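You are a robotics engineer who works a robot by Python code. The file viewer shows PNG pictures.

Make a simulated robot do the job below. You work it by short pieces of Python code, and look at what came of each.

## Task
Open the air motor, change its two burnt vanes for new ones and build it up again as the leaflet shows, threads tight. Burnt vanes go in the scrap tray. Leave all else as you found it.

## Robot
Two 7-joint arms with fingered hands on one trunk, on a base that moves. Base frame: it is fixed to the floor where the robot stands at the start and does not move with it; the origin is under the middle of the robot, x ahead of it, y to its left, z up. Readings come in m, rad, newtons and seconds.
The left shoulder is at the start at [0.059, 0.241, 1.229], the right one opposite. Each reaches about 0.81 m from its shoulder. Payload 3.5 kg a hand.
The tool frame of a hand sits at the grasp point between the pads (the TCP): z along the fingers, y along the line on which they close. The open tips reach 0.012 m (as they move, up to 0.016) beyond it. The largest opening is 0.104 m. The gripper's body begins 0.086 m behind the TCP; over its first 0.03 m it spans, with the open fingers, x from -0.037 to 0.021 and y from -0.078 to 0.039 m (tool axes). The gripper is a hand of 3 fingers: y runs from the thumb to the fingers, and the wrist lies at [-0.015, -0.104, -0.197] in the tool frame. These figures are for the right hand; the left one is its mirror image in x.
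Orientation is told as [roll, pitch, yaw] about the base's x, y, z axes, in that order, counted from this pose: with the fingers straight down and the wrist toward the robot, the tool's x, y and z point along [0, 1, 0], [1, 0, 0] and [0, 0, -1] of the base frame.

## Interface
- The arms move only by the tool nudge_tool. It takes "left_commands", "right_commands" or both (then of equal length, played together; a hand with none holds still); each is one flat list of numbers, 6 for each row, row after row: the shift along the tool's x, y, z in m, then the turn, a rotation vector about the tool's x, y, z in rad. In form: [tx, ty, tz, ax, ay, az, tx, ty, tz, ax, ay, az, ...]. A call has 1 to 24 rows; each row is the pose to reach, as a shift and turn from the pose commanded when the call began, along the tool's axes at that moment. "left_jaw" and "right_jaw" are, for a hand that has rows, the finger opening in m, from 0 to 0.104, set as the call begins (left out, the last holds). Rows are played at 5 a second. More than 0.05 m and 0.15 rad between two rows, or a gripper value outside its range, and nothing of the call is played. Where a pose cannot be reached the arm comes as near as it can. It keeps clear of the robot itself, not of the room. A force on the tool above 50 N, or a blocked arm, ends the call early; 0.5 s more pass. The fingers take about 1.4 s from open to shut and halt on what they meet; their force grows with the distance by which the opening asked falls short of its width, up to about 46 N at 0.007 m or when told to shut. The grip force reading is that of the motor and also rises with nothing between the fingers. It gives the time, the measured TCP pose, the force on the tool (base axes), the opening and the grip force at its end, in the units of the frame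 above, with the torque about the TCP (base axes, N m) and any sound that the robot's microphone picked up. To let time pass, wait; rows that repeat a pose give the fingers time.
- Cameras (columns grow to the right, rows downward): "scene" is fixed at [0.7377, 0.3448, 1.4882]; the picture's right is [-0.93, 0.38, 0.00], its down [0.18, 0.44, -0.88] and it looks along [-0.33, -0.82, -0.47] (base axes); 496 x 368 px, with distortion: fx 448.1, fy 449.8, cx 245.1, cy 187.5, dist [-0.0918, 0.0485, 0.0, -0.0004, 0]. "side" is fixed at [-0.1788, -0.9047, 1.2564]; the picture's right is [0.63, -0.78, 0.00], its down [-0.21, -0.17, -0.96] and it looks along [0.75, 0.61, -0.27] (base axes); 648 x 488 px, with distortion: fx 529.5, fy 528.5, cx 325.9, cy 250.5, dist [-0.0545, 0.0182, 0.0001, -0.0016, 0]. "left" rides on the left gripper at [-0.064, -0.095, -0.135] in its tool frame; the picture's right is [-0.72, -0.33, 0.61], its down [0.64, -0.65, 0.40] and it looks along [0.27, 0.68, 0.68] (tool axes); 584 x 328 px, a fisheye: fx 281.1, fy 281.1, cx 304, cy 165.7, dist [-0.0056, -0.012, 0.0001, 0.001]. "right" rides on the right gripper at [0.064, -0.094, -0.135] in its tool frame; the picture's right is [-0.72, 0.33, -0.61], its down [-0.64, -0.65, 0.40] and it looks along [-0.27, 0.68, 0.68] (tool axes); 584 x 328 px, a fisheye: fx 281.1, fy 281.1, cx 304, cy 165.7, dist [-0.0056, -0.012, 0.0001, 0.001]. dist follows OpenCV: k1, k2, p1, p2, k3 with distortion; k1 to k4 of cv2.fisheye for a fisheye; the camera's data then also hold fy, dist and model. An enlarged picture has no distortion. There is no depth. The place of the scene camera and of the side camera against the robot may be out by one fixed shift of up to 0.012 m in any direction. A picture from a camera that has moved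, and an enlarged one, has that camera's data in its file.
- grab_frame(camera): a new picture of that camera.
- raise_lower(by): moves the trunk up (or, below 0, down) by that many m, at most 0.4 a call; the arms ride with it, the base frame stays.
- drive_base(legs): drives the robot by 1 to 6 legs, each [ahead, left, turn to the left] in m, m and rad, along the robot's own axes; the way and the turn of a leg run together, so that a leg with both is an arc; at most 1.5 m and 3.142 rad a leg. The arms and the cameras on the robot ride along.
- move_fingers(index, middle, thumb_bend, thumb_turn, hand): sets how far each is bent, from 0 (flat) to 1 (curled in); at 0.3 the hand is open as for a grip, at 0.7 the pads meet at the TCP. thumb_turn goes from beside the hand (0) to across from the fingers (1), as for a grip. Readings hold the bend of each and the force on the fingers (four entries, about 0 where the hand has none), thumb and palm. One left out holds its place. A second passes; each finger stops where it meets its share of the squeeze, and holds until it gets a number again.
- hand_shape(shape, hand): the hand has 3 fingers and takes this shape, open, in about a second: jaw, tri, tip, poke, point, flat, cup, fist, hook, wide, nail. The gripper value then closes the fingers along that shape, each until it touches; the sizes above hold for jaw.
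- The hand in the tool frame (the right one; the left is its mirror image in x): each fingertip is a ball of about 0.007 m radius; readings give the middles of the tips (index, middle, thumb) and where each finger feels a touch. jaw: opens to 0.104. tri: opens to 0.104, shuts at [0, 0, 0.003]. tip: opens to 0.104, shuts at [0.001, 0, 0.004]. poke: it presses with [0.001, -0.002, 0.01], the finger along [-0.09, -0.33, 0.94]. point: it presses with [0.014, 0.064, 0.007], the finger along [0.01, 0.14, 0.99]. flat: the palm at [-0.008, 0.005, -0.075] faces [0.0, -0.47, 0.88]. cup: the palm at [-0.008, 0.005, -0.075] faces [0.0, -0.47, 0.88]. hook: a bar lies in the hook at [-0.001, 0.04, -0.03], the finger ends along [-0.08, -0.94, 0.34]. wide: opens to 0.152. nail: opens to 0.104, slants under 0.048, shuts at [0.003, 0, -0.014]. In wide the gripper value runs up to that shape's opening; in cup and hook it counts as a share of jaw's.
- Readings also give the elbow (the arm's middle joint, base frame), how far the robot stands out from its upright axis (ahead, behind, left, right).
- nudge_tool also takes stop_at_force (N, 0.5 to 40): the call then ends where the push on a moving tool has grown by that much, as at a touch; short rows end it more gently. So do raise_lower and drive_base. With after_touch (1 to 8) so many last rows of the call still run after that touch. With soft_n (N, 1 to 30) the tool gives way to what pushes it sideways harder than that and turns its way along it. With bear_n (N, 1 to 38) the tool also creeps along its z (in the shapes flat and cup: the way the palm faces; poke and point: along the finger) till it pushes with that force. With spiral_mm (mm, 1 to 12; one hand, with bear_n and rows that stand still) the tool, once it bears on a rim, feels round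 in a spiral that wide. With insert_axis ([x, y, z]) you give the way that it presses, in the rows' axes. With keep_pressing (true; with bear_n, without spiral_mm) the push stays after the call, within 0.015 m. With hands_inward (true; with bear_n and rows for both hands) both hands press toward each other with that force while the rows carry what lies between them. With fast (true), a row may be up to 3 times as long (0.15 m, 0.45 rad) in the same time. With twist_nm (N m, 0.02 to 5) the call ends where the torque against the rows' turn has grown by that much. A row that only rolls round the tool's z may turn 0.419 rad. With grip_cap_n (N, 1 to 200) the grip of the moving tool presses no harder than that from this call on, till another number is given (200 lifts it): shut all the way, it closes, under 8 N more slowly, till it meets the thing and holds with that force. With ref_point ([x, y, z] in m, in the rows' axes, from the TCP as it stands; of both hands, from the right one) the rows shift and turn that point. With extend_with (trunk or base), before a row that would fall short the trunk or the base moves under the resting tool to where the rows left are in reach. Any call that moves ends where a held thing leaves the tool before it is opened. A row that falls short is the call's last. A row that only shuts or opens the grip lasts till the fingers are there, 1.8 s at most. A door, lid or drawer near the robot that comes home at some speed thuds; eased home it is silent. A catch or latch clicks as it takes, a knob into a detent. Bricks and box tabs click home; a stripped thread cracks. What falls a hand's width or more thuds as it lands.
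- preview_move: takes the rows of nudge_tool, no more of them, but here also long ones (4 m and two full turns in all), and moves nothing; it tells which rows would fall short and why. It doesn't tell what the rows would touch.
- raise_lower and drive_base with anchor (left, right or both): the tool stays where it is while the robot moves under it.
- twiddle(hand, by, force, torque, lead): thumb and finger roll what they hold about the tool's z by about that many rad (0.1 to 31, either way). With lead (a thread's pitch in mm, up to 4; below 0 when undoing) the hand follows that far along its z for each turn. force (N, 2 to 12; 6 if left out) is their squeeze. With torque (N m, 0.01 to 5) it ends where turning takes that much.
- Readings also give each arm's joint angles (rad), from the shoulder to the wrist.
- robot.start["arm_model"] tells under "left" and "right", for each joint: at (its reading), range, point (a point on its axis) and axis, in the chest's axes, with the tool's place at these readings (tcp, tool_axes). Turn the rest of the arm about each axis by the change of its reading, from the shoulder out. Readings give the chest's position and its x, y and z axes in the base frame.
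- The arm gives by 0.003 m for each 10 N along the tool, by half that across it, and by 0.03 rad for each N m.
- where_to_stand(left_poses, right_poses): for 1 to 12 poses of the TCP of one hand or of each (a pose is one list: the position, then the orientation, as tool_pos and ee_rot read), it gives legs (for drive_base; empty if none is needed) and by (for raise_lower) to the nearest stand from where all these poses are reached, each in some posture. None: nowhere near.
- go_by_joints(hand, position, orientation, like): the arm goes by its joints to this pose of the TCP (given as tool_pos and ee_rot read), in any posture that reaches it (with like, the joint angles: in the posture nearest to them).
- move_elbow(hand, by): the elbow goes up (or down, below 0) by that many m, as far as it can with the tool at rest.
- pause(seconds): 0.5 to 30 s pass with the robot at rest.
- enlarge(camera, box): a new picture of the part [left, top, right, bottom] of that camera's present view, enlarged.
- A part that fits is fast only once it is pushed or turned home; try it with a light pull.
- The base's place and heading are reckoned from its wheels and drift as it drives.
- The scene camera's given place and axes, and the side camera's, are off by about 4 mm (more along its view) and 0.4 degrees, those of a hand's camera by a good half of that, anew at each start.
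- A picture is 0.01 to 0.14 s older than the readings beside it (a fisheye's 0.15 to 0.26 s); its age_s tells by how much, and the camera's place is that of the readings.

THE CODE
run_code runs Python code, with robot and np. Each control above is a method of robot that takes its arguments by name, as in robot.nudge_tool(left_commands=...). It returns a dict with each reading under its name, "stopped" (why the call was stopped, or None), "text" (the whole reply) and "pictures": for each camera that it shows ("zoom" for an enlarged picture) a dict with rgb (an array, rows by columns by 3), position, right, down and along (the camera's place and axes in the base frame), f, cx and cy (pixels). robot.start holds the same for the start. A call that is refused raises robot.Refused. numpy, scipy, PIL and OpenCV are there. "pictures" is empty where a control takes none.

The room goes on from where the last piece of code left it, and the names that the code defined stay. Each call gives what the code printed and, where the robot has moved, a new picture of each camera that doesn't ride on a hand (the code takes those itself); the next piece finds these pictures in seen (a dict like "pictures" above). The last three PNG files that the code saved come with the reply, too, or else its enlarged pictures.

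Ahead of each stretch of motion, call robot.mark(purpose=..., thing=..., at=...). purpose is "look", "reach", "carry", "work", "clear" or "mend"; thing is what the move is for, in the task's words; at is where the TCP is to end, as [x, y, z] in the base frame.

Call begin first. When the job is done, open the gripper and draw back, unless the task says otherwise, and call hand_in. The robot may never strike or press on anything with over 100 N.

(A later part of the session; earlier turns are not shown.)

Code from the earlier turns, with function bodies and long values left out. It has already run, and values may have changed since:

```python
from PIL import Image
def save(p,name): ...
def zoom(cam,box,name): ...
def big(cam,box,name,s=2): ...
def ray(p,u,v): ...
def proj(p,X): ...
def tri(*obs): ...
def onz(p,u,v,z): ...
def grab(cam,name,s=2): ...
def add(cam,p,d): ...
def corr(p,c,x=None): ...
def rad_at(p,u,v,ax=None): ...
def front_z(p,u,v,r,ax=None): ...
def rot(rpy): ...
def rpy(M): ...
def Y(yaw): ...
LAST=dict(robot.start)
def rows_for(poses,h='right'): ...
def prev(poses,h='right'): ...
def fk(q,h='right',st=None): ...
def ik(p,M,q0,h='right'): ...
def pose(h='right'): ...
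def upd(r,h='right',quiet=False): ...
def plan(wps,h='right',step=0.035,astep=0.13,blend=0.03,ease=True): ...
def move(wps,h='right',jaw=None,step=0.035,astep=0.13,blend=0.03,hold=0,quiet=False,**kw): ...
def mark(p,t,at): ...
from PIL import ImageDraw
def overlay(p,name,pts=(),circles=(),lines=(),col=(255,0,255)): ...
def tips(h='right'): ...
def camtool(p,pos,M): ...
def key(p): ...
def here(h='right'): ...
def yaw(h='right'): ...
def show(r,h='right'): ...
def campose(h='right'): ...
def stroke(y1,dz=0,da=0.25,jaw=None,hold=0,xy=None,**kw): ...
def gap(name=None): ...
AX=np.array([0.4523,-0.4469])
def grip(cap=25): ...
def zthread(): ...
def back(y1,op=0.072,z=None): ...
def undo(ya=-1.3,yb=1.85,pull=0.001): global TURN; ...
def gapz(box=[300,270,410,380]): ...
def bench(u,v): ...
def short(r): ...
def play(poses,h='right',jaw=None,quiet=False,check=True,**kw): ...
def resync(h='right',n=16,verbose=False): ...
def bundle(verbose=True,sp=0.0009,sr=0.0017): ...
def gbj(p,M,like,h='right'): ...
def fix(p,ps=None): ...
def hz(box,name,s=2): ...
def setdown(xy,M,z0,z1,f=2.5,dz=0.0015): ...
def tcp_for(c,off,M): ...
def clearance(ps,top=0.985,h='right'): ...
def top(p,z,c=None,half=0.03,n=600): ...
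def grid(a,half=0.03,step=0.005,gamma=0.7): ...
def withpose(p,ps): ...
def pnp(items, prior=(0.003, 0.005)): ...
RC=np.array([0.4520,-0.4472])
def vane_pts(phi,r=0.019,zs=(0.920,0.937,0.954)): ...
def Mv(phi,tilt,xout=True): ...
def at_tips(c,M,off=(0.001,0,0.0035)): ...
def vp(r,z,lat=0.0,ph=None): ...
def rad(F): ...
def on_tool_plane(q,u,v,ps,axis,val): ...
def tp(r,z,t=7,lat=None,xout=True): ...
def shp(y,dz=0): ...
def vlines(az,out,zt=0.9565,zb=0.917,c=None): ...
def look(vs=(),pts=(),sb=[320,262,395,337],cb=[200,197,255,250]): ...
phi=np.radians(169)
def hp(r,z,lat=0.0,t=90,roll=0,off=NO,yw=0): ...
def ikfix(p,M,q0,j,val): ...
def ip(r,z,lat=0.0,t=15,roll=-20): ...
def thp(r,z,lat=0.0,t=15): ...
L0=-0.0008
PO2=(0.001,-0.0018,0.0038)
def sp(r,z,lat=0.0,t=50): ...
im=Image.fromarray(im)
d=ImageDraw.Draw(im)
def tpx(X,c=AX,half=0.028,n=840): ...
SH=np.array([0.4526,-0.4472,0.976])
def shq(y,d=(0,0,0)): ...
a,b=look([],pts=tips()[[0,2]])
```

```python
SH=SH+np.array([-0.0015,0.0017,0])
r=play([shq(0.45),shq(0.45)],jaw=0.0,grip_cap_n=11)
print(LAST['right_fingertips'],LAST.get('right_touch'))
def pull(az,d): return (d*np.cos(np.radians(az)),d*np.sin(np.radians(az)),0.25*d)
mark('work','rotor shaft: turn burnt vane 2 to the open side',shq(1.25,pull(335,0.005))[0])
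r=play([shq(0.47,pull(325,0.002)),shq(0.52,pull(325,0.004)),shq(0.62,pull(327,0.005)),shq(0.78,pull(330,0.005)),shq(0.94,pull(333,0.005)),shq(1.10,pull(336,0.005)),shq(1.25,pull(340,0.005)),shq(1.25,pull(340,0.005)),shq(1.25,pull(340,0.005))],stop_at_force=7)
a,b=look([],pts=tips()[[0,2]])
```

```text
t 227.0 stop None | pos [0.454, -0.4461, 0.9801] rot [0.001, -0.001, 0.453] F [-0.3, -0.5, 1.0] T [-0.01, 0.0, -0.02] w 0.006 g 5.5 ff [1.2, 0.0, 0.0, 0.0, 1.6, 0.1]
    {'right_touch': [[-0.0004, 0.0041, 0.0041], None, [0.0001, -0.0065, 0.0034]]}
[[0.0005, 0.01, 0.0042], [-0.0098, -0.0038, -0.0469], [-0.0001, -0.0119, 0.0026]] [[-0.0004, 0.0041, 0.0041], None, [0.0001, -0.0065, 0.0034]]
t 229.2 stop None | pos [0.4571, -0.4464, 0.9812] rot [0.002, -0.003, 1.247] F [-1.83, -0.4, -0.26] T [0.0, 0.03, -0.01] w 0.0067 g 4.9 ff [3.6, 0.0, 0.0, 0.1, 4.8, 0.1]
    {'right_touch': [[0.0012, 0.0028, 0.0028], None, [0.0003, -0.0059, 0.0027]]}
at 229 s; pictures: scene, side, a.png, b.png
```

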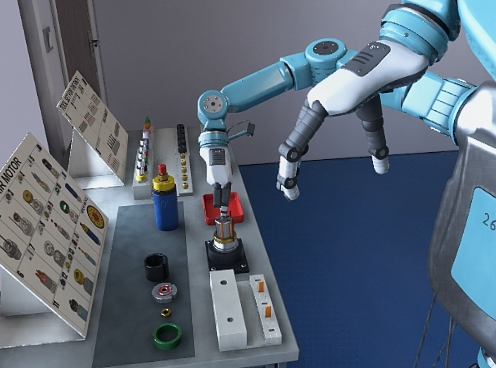

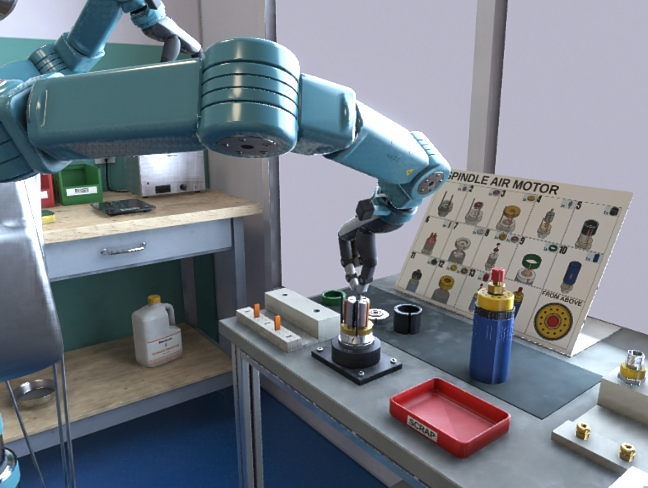

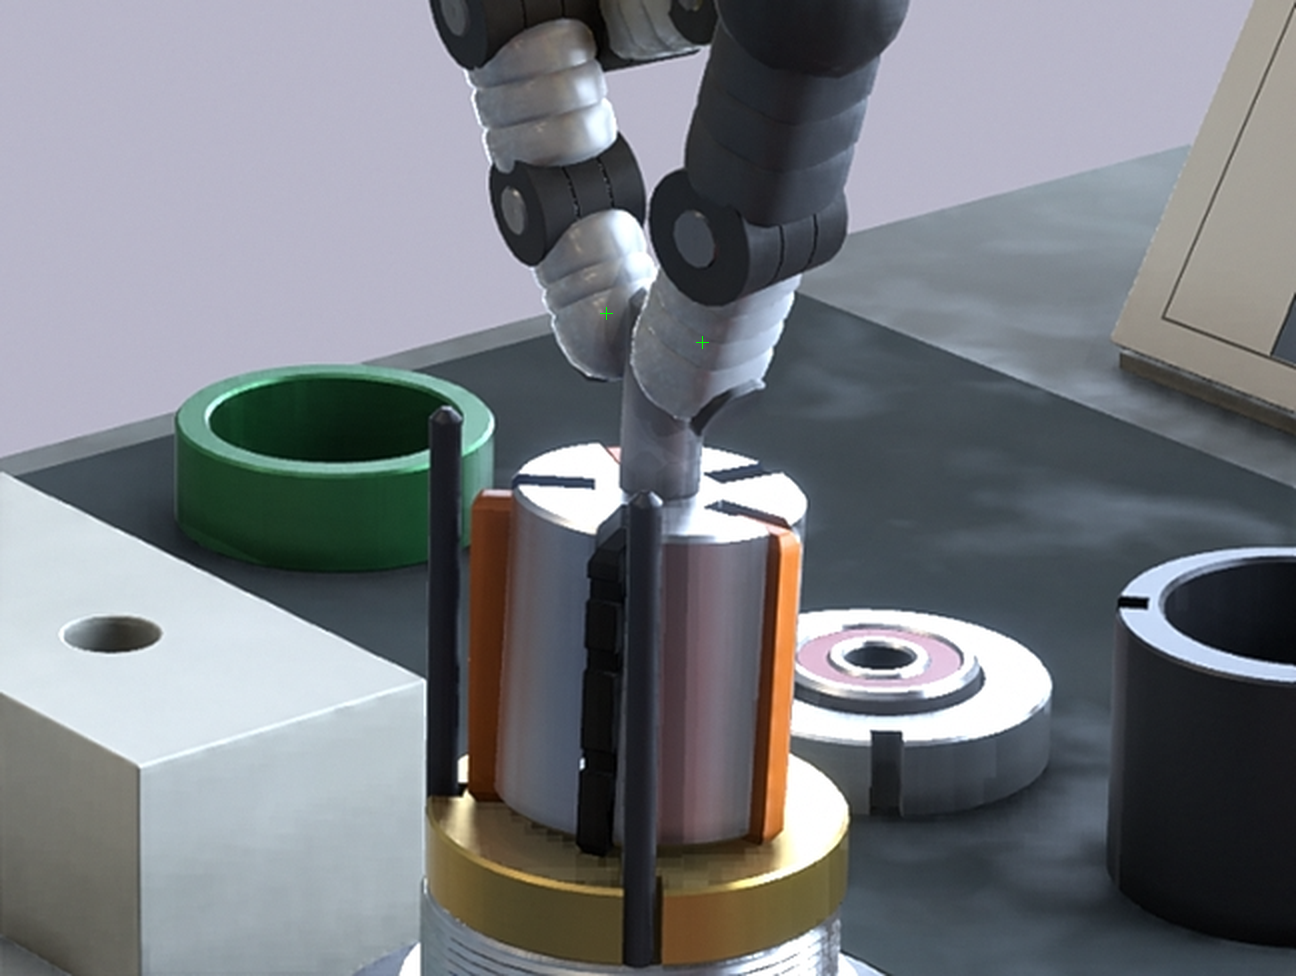

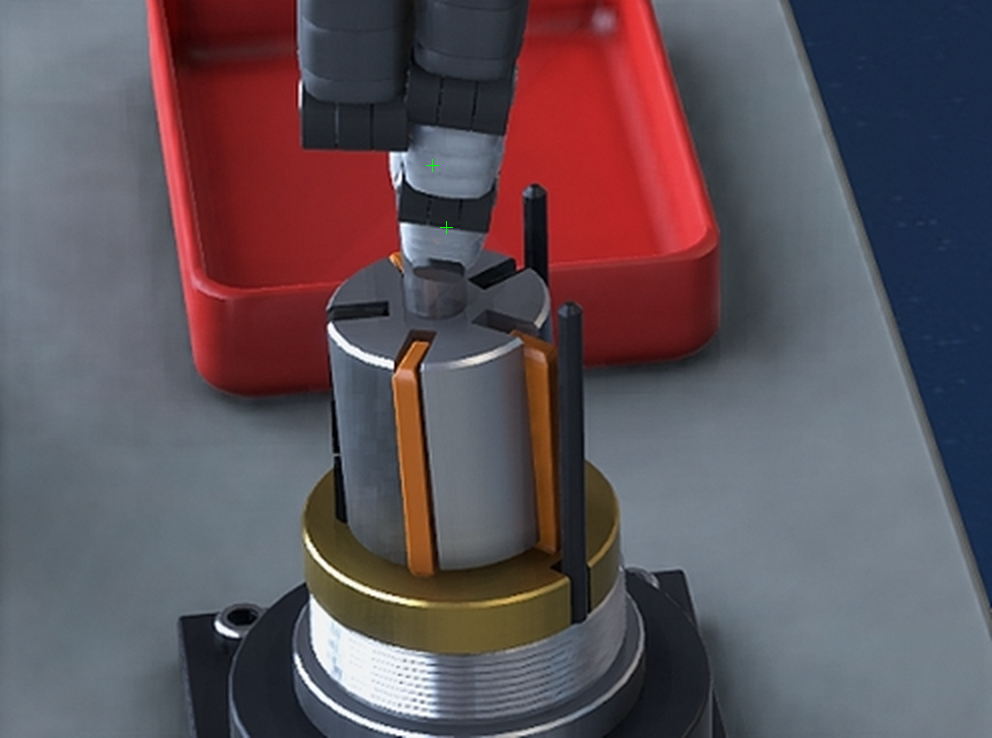

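```python
r=play([shq(1.24,pull(340,0.0035)),shq(1.22,pull(340,0.0015)),shq(1.20,pull(340,0.0)),shq(1.20,(-0.0005,0,0))])
a,b=look([(349,0.0038)])
```

```text
t 230.4 stop None | pos [0.4517, -0.444, 0.9808] rot [-0.001, -0.003, 1.2] F [-0.6, 0.3, 1.2] T [0.03, -0.02, 0.0] w 0.0036 g 4.9 ff [2.3, 0.0, 0.0, 0.0, 2.7, 0.1]
    {'right_touch': [[-0.0014, 0.0024, 0.0035], None, [-0.002, -0.0044, 0.0029]]}
at 230 s; pictures: scene, side, a.png, b.png
```

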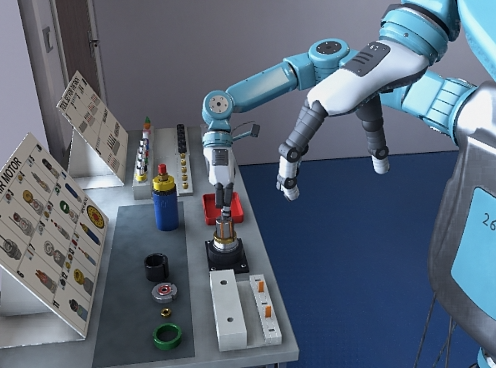

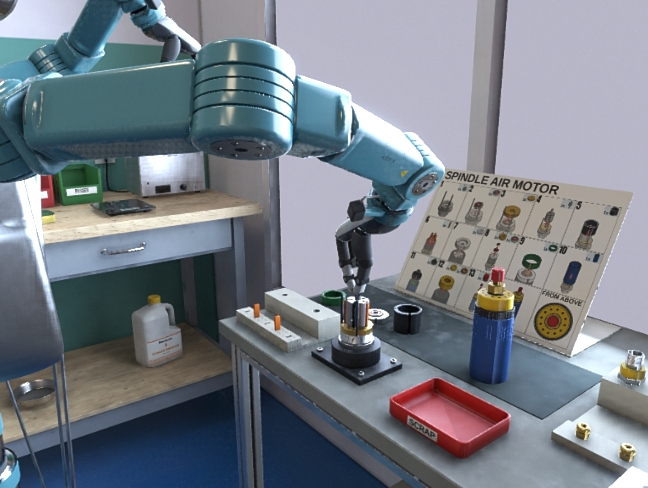

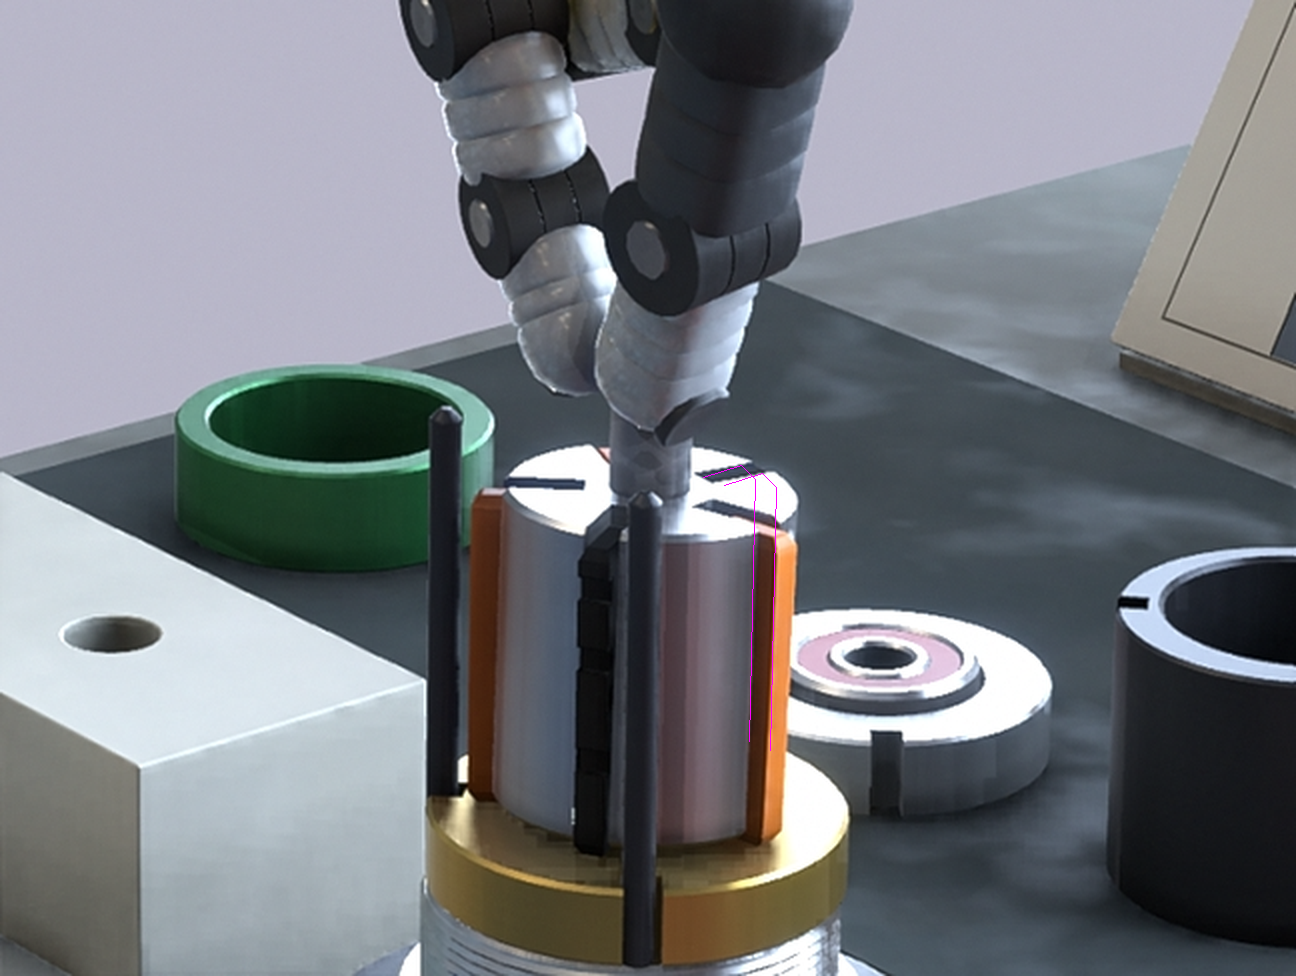

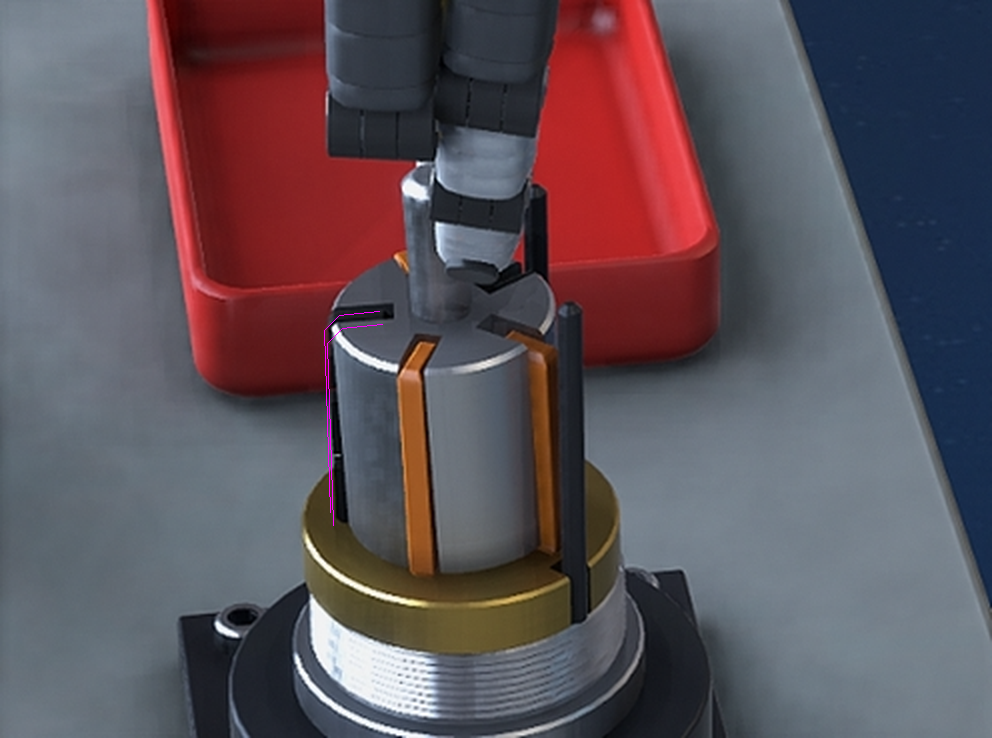

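```python
phi=np.radians(347)
def bp(r,z,lat=0.0,t=8):
    M=Mv(phi,np.radians(t),False); return (at_tips(vp(r,z,lat),M,PO2),M)
mark('reach','burnt vane 2',bp(0.020,0.951)[0])
p0,M0=here()
r=play([(p0,M0),(p0,M0)]+plan([bp(0.004,0.979,0,1),bp(0.022,0.979,0,5),bp(0.032,0.974,0,8)],step=0.009,blend=0.005),jaw=0.02,grip_cap_n=10)
a,b=look([(347,0.0033)],pts=tips()[[0,2]])
c=hz([200,170,340,290],'c')
```

```text
t 233.3 stop None | pos [0.4829, -0.452, 0.9781] rot [0.128, 0.002, 1.343] F [0.1, 0.7, 0.1] T [0.0, 0.0, 0.01] w 0.0207 g 0.1 ff [0.1, 0.1, 0.0, 0.0, 0.0, 0.1]
at 233 s; pictures: scene, side, a.png, b.png, c.png
```

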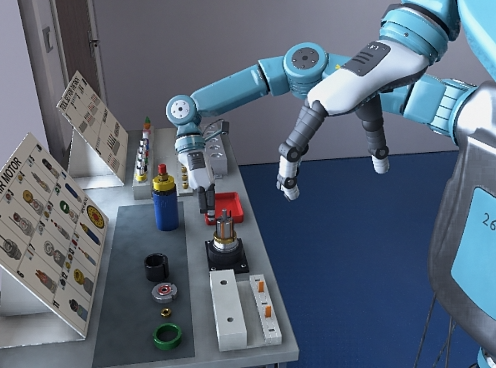

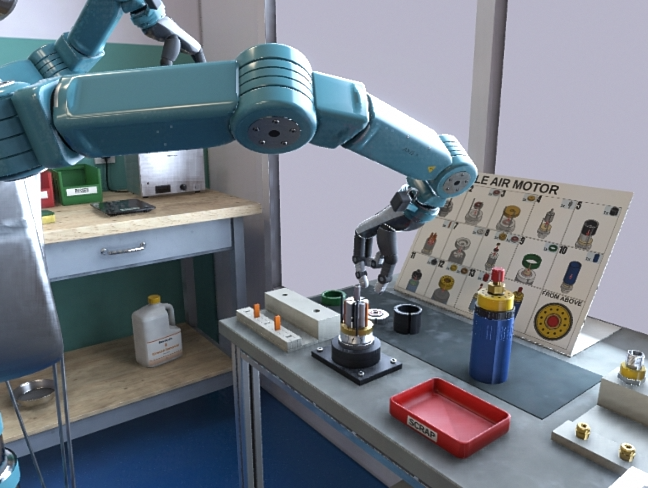

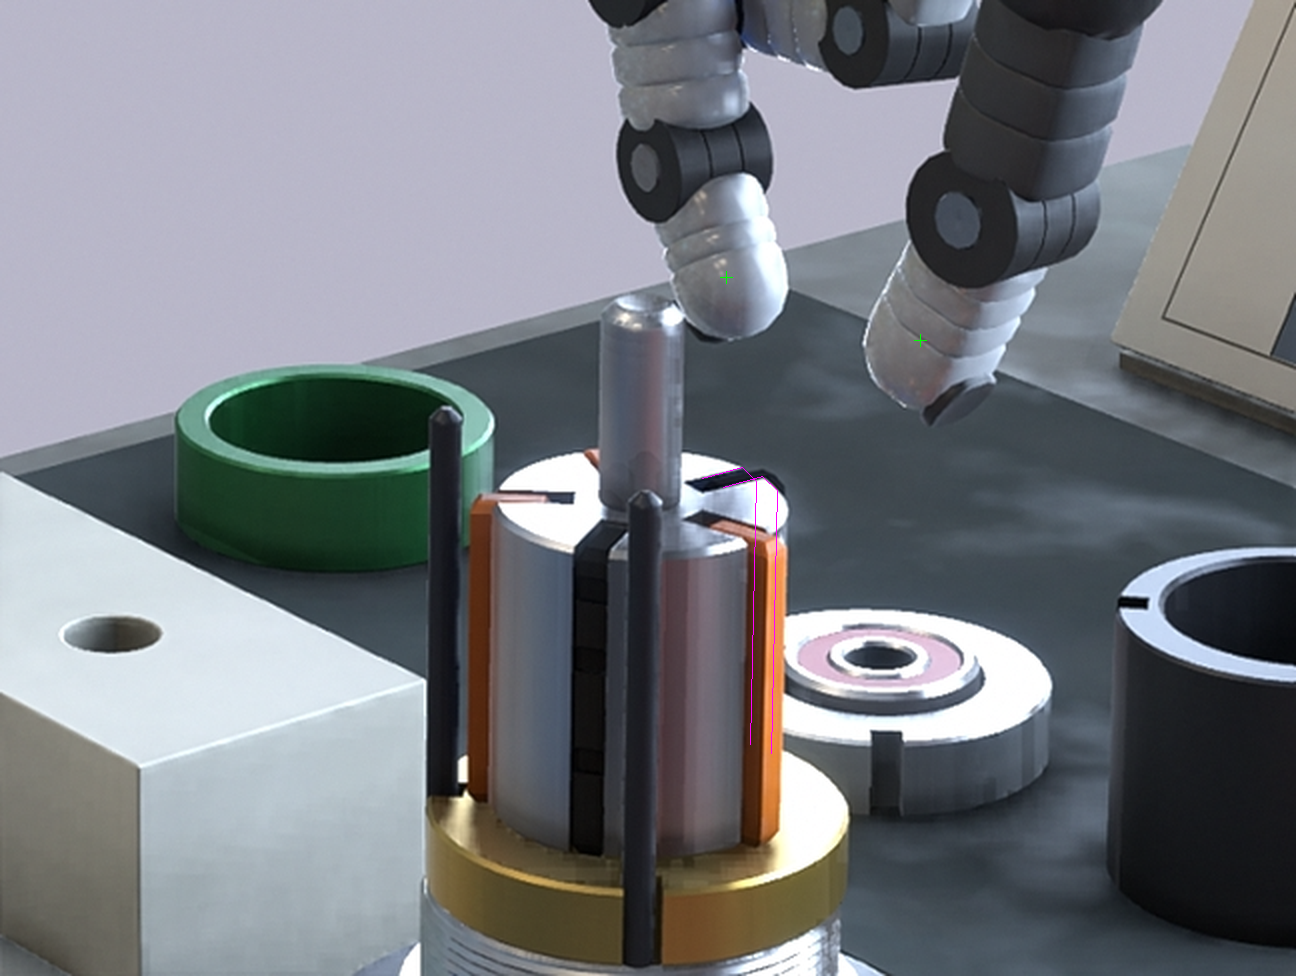

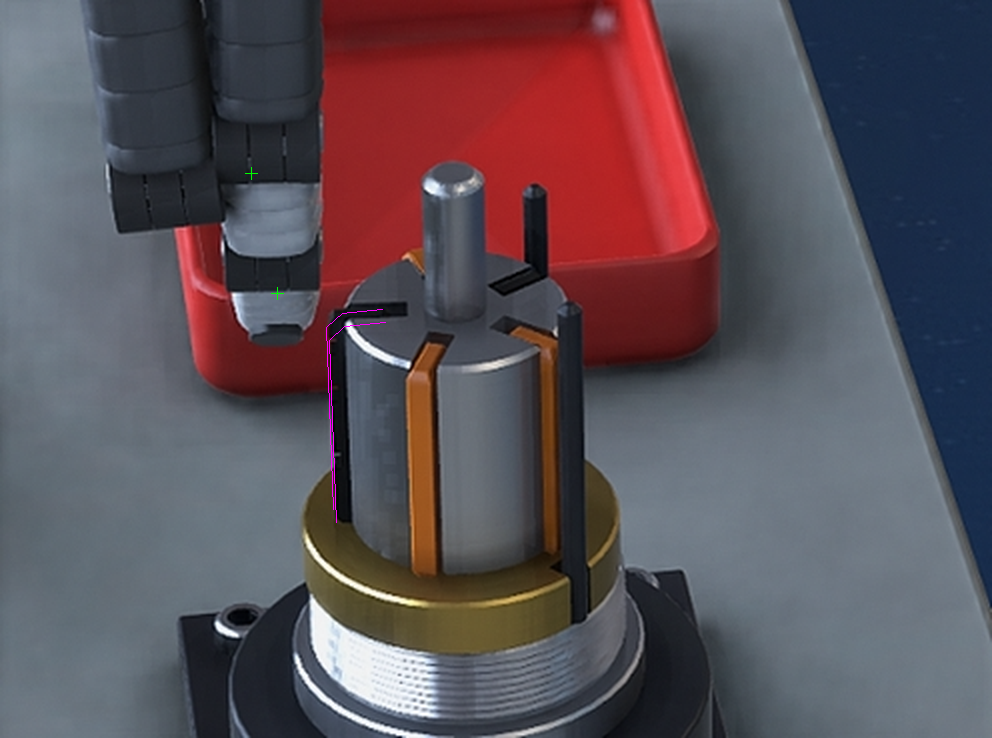

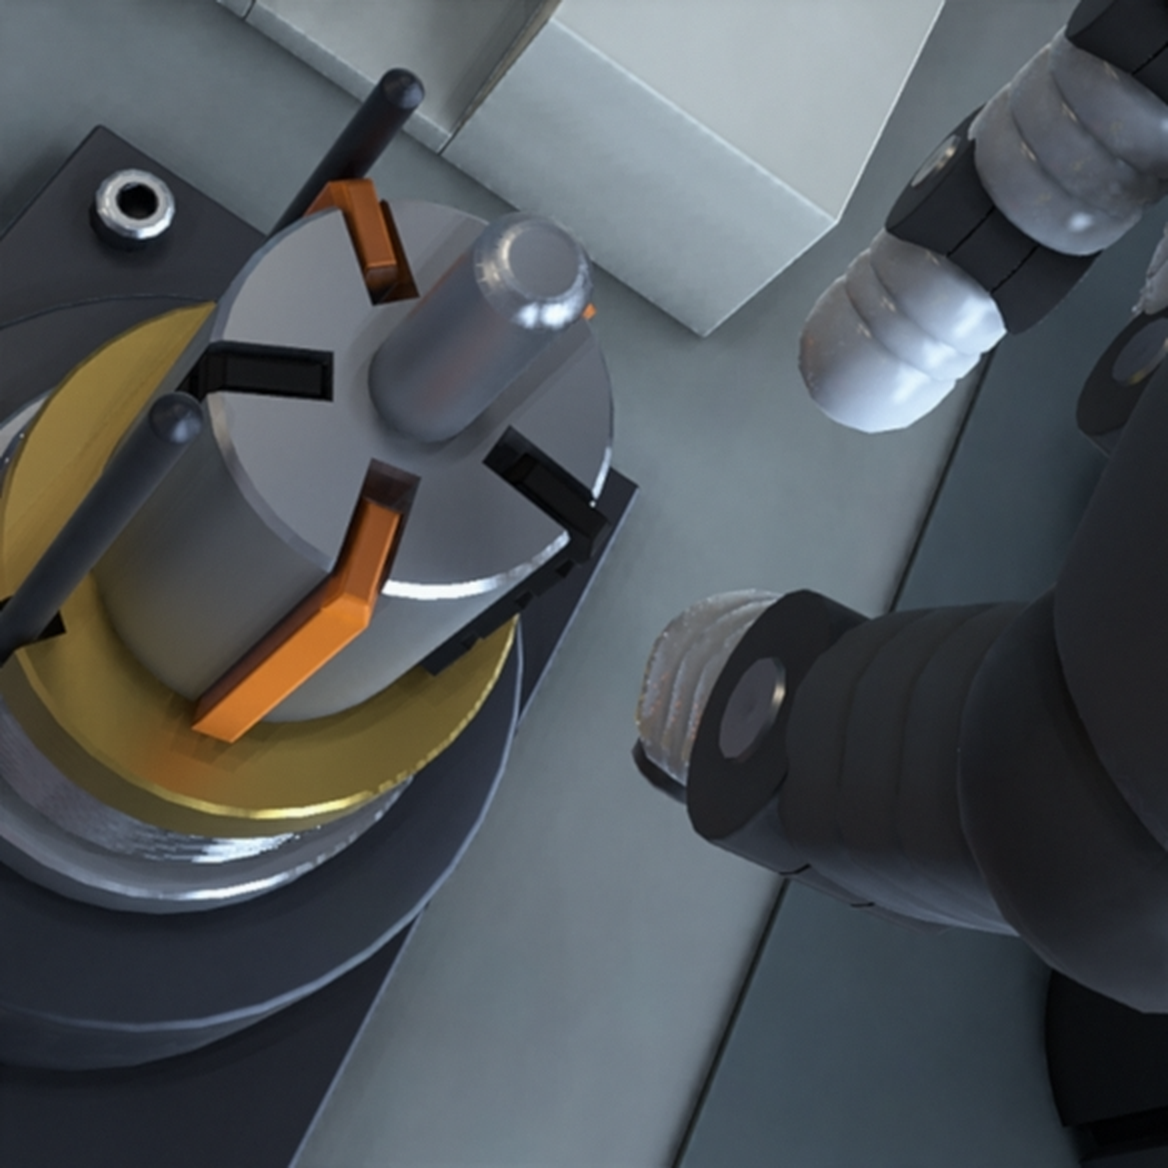

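```python
def pol(X): 
    d=np.array(X[:2])-RC; return np.round([d@[np.cos(phi),np.sin(phi)],d@[-np.sin(phi),np.cos(phi)],X[2]],4)
for u,v in ((499,445),(583,517),(515,462)): print(pol(onz(c,u,v,0.957)))
print('shaft',pol(onz(c,540,260,0.9823)),'pin',onz(c,402,88,0.9665),onz(c,175,418,0.9665))
print([pol(t) for t in tips()[[0,2]]], LAST['right_fingertips'])
im=Image.fromarray(top(c,0.9567,half=0.028,n=840)); d=ImageDraw.Draw(im)
d.line([tpx(vp(0,0)),tpx(vp(0.027,0))],fill=(0,255,0))
for rr in (0.018,0.022): d.line([tpx(RC+rr*np.array([np.cos(t),np.sin(t)])) for t in np.linspace(0,6.29,90)],fill=(0,255,0))
im.save('c.png')
```

```text
[ 0.0142 -0.0002  0.957 ]
[ 0.0239 -0.0016  0.957 ]
[ 0.0162 -0.0007  0.957 ]
shaft [0.0058 0.0012 0.9823] pin [ 0.4456 -0.4267  0.9665] [ 0.438  -0.4633  0.9665]
[array([0.0306, 0.0186, 0.9742]), array([ 0.0312, -0.0161,  0.9755])] [[0.0001, 0.0163, 0.0039], [-0.0074, -0.0033, -0.0479], [-0.0004, -0.0184, 0.0026]]
at 233 s; pictures: c.png
```

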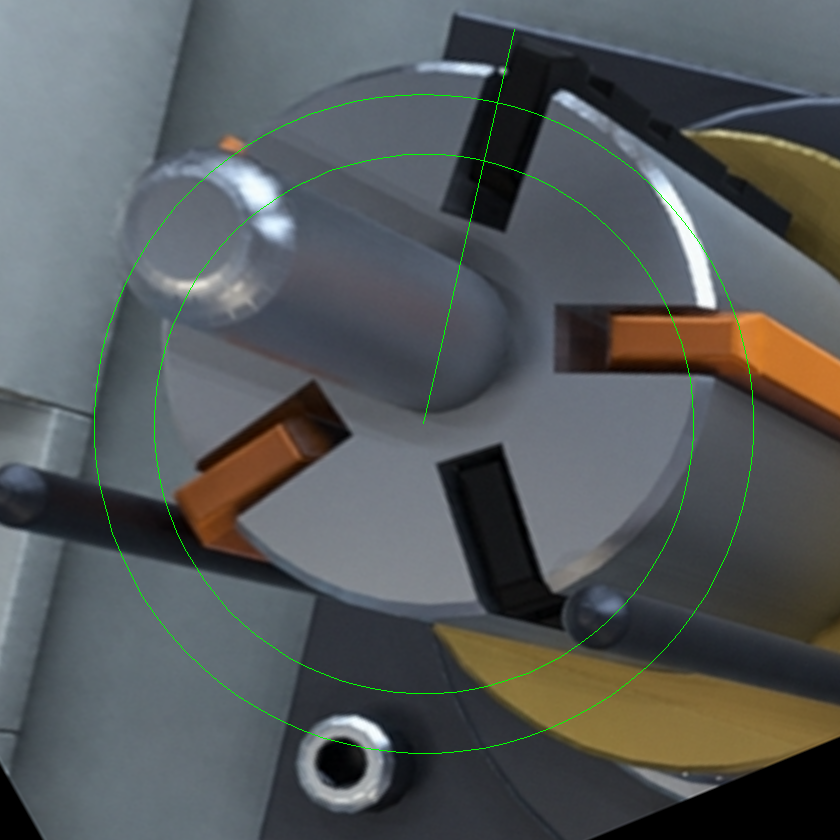

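```python
print(here()[0],rpy(here()[1]),pose()[0],LAST['right_ee_rot'],LAST['right_joint angles'])
pp,MM=c['tool']; print('index proj',proj(c,pp+MM@np.array(LAST['right_fingertips'][0])),'thumb',proj(c,pp+MM@np.array(LAST['right_fingertips'][2])))
c2=withpose(c,pose()); print('pins by reading',onz(c2,402,88,0.9665),onz(c2,175,418,0.9665),pol(onz(c2,499,445,0.957)),pol(onz(c2,583,517,0.957)))
c3=dict(c); c3['position'],c3['right'],c3['down'],c3['along']=c['rep']; print('reported cam',onz(c3,402,88,0.9665),onz(c3,175,418,0.9665))
print(resync(verbose=True))
```

```text
[ 0.4851 -0.453   0.9776] [0.1396 0.     1.3439] [ 0.4829 -0.452   0.9781] [0.128, 0.002, 1.343] [-1.182, 2.197, 0.675, 0.885, 2.805, -1.384, -1.738]
index proj [833.6392 333.3226] thumb [695.8663 663.4118]
pins by reading [ 0.4436 -0.4258  0.9665] [ 0.4359 -0.4623  0.9665] [0.0122 0.0004 0.957 ] [ 0.0219 -0.0009  0.957 ]
reported cam [ 0.4444 -0.4266  0.9665] [ 0.4365 -0.4633  0.9665]
7 0.8694636621360898 [ 0.4832 -0.4522  0.9785 -0.0006  0.0026 -0.0003 -0.0001 -0.0002  0.     -0.0005  0.0003 -0.0002  0.0004 -0.0007  0.0003]
(array([ 0.4832, -0.4522,  0.9785]), array([0.1304, 0.0032, 1.3427]))
at 233 s; pictures: scene, side
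```

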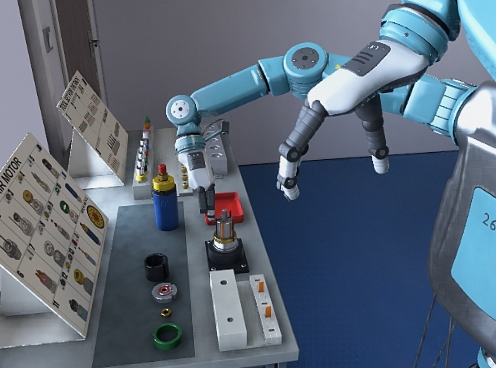

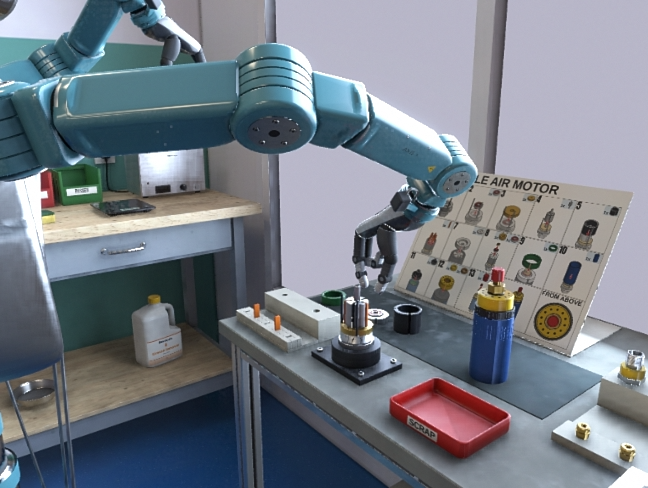

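```python
c2=corr(withpose(c,here()),'right'); print('pins',onz(c2,402,88,0.9665),onz(c2,175,418,0.9665),pol(onz(c2,499,445,0.957)),pol(onz(c2,583,517,0.957)))
pp,MM=here(); print('index proj',proj(c2,pp+MM@np.array(LAST['right_fingertips'][0])))
phi=np.radians(344)
r=play([bp(0.032,0.971),bp(0.032,0.966),bp(0.0315,0.960),bp(0.031,0.955),bp(0.0305,0.9515),bp(0.030,0.951),bp(0.030,0.951)],jaw=0.006,grip_cap_n=10)
print([pol(t) for t in tips()[[0,2]]], LAST['right_fingertips'],LAST['right_joint angles'])
a,b=look([(344,0.0032)],pts=tips()[[0,2]])
c=hz([200,170,340,290],'c')
```

```text
pins [ 0.4415 -0.4242  0.9665] [ 0.434  -0.46    0.9665] [0.0092 0.0018 0.957 ] [0.0187 0.0005 0.957 ]
index proj [865.3524 362.0307]
Traceback (most recent call last):
  File "code108", line 4, in <module>
    r=play([bp(0.032,0.971),bp(0.032,0.966),bp(0.0315,0.960),bp(0.031,0.955),bp(0.0305,0.9515),bp(0.030,0.951),bp(0.030,0.951)],jaw=0.006,grip_cap_n=10)
  File "code33", line 7, in play
    if not t.startswith('every row is in reach'): raise RuntimeError(t)
                                                  ^^^^^^^^^^^^^^^^^^^^^
RuntimeError: right hand would fall short: row 2, 3, 4, 5, 6, 7 (row 2: joint 1, 5 at its end (1 is at the shoulder); short by 0.006 m and 0.0 rad; another posture of the arm reaches the last pose; with extend_with the robot looks for a place from which the rows are in reach)
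right fingertips at the last pose, as now bent (base frame): [[0.487, -0.439, 0.951], [0.496, -0.461, 1.001], [0.477, -0.472, 0.952]]
at 233 s; pictures: scene, side
```

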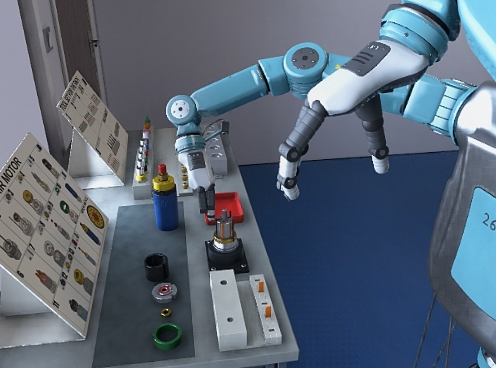

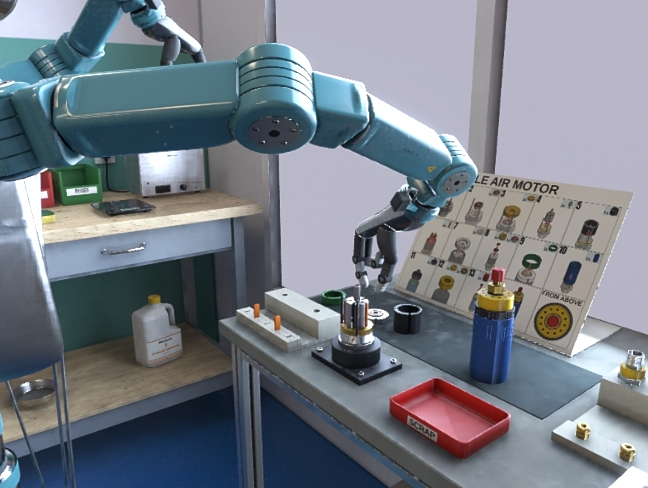

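```python
q0=np.array(LAST['right_joint angles']); p0,M0=here()
q=q0.copy()
for v in np.arange(0.7,-2.3,-0.25):
    q,e=ikfix(p0,M0,q,2,v); J=fk(q)[2]; print(np.round(q,2),round(e,3),np.round(J[3],3))
tg=bp(0.036,0.985)
for like in ([0.8,1.1,-0.4,1.0,2.0,-1.7,-1.4],[0.5,1.5,-0.6,1.0,2.3,-1.6,-1.5]):
    q1,e=ik(tg[0],tg[1],np.array(like)); print('q1',np.round(q1,2),round(e,3))
    for s in np.linspace(0,1,7):
        t,M,J=fk(q0+s*(q1-q0)); print('  ',round(s,2),np.round(t,3),np.round(J[3],2))
```

```text
[-1.19  2.19  0.7   0.89  2.79 -1.39 -1.73] 0.0 [ 0.248 -0.475  1.259]
[-1.11  2.26  0.45  0.89  2.99 -1.37 -1.82] 0.0 [ 0.257 -0.465  1.273]
[-1.07  2.36  0.2   0.89  3.23 -1.36 -1.92] 0.0 [ 0.27  -0.45   1.286]
[-1.05  2.47 -0.05  0.89  3.49 -1.39 -2.04] 0.0 [ 0.285 -0.431  1.295]
[-1.08  2.58 -0.3   0.89  3.77 -1.45 -2.16] 0.0 [ 0.302 -0.408  1.296]
[-1.14  2.7  -0.55  0.89  4.05 -1.54 -2.26] 0.0 [ 0.318 -0.384  1.289]
[-1.23  2.8  -0.8   0.89  4.32 -1.66 -2.32] 0.0 [ 0.332 -0.362  1.274]
[-1.33  2.87 -1.05  0.89  4.59 -1.79 -2.36] 0.0 [ 0.342 -0.345  1.251]
[-1.45  2.92 -1.3   0.89  4.87 -1.93 -2.36] 0.0 [ 0.347 -0.334  1.224]
[-1.58  2.94 -1.55  0.89  5.16 -2.06 -2.31] 0.0 [ 0.346 -0.329  1.194]
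[-1.7   2.93 -1.8   0.89  5.48 -2.17 -2.22] 0.0 [ 0.34  -0.332  1.165]
[-1.82  2.88 -2.05  0.89  5.83 -2.25 -2.09] 0.0 [ 0.33  -0.342  1.139]
q1 [ 1.16  0.92 -0.61  0.85  1.65 -1.81 -1.37] 0.001
   0.0 [ 0.483 -0.453  0.977] [ 0.25 -0.47  1.26]
   0.17 [ 0.427 -0.577  1.045] [ 0.18 -0.51  1.29]
   0.33 [ 0.354 -0.642  1.05 ] [ 0.12 -0.54  1.27]
   0.5 [ 0.315 -0.647  1.004] [ 0.09 -0.54  1.22]
   0.67 [ 0.335 -0.602  0.954] [ 0.1  -0.53  1.17]
   0.83 [ 0.404 -0.531  0.942] [ 0.16 -0.51  1.14]
   1.0 [ 0.489 -0.456  0.989] [ 0.24 -0.47  1.15]
q1 [ 1.22  0.96 -0.79  0.85  1.78 -1.75 -1.38] 0.002
   0.0 [ 0.483 -0.453  0.977] [ 0.25 -0.47  1.26]
   0.17 [ 0.428 -0.577  1.045] [ 0.18 -0.51  1.29]
   0.33 [ 0.354 -0.643  1.049] [ 0.12 -0.53  1.28]
   0.5 [ 0.317 -0.646  1.003] [ 0.09 -0.54  1.23]
   0.67 [ 0.338 -0.6    0.953] [ 0.1  -0.53  1.17]
   0.83 [ 0.406 -0.529  0.942] [ 0.16 -0.51  1.14]
   1.0 [ 0.489 -0.456  0.989] [ 0.24 -0.48  1.16]
at 233 s; pictures: none, as the robot has not moved
```

```python
for t in (5,3,0,-3):
    ps=[bp(0.032,0.971,0,t),bp(0.032,0.960,0,t),bp(0.030,0.951,0,t),bp(0.018,0.951,0,t),bp(0.03,0.951,0,t),bp(0.034,0.965,0,t)]
    print(t,prev(ps)['text'].split('\n')[0])
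    for k in (2,3):
        q,e=ikfix(*ps[k],q0,0,-1.13); print('   ',np.round(q,2),round(e,3))
```

```text
5 every row is in reach
    [-1.13  2.2   0.49  0.97  2.96 -1.24 -1.81] 0.0
    [-1.13  2.11  0.62  1.06  2.79 -1.21 -1.73] 0.0
3 every row is in reach
    [-1.13  2.14  0.58  1.02  2.85 -1.2  -1.78] 0.0
    [-1.13  2.06  0.68  1.11  2.71 -1.18 -1.7 ] 0.0
0 every row is in reach
    [-1.13  2.07  0.68  1.1   2.73 -1.14 -1.74] 0.0
    [-1.13  2.    0.75  1.19  2.63 -1.13 -1.68] 0.0
-3 every row is in reach
    [-1.13  2.01  0.75  1.18  2.64 -1.09 -1.72] 0.0
    [-1.13  1.95  0.8   1.26  2.55 -1.08 -1.66] 0.0
at 233 s; pictures: scene, side
```

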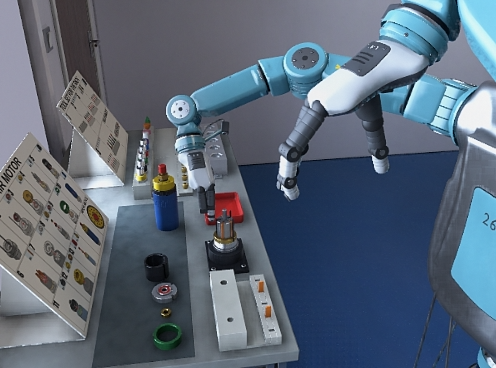

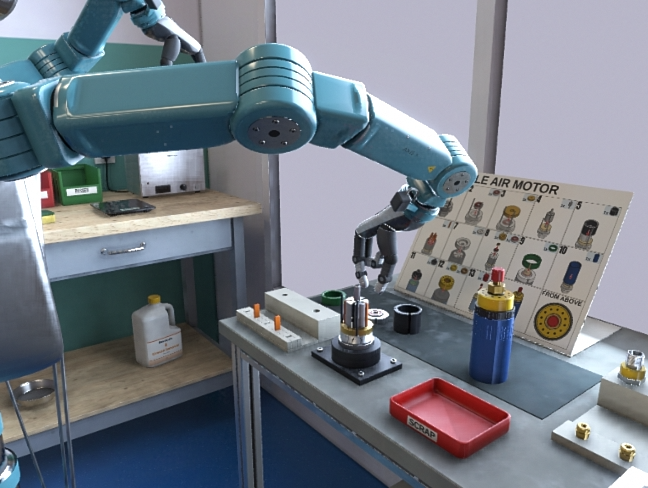

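```python
PO2=(0.0005,-0.001,0.0036)
def bp(r,z,lat=0.0,t=2):
    M=Mv(phi,np.radians(t),False); return (at_tips(vp(r,z,lat),M,PO2),M)
L0=0.0005
r=play([bp(0.032,0.972,L0,5),bp(0.032,0.967,L0,3),bp(0.0315,0.961,L0),bp(0.031,0.956,L0),bp(0.0305,0.952,L0),bp(0.030,0.951,L0),bp(0.030,0.951,L0)],jaw=0.006,grip_cap_n=10)
print([pol(t) for t in tips()[[0,2]]], LAST['right_fingertips'],LAST['right_joint angles'])
a,b=look([(344,0.0032)],pts=tips()[[0,2]])
c=corr(hz([200,170,340,290],'c'),'right')
```

```text
t 234.9 stop None | pos [0.4818, -0.4534, 0.9543] rot [0.036, 0.0, 1.289] F [0.4, 0.1, 0.1] T [0.02, -0.01, 0.02] w 0.0067 g 0.0 ff [0.0, 0.1, 0.1, 0.0, 0.0, 0.0]
[array([0.0291, 0.0127, 0.9503]), array([ 0.0299, -0.0082,  0.951 ])] [[0.0011, 0.0104, 0.004], [-0.0074, -0.0033, -0.0479], [0.0003, -0.0105, 0.0033]] [-1.121, 2.121, 0.602, 1.052, 2.815, -1.18, -1.768]
at 235 s; pictures: scene, side, a.png, b.png, c.png
```

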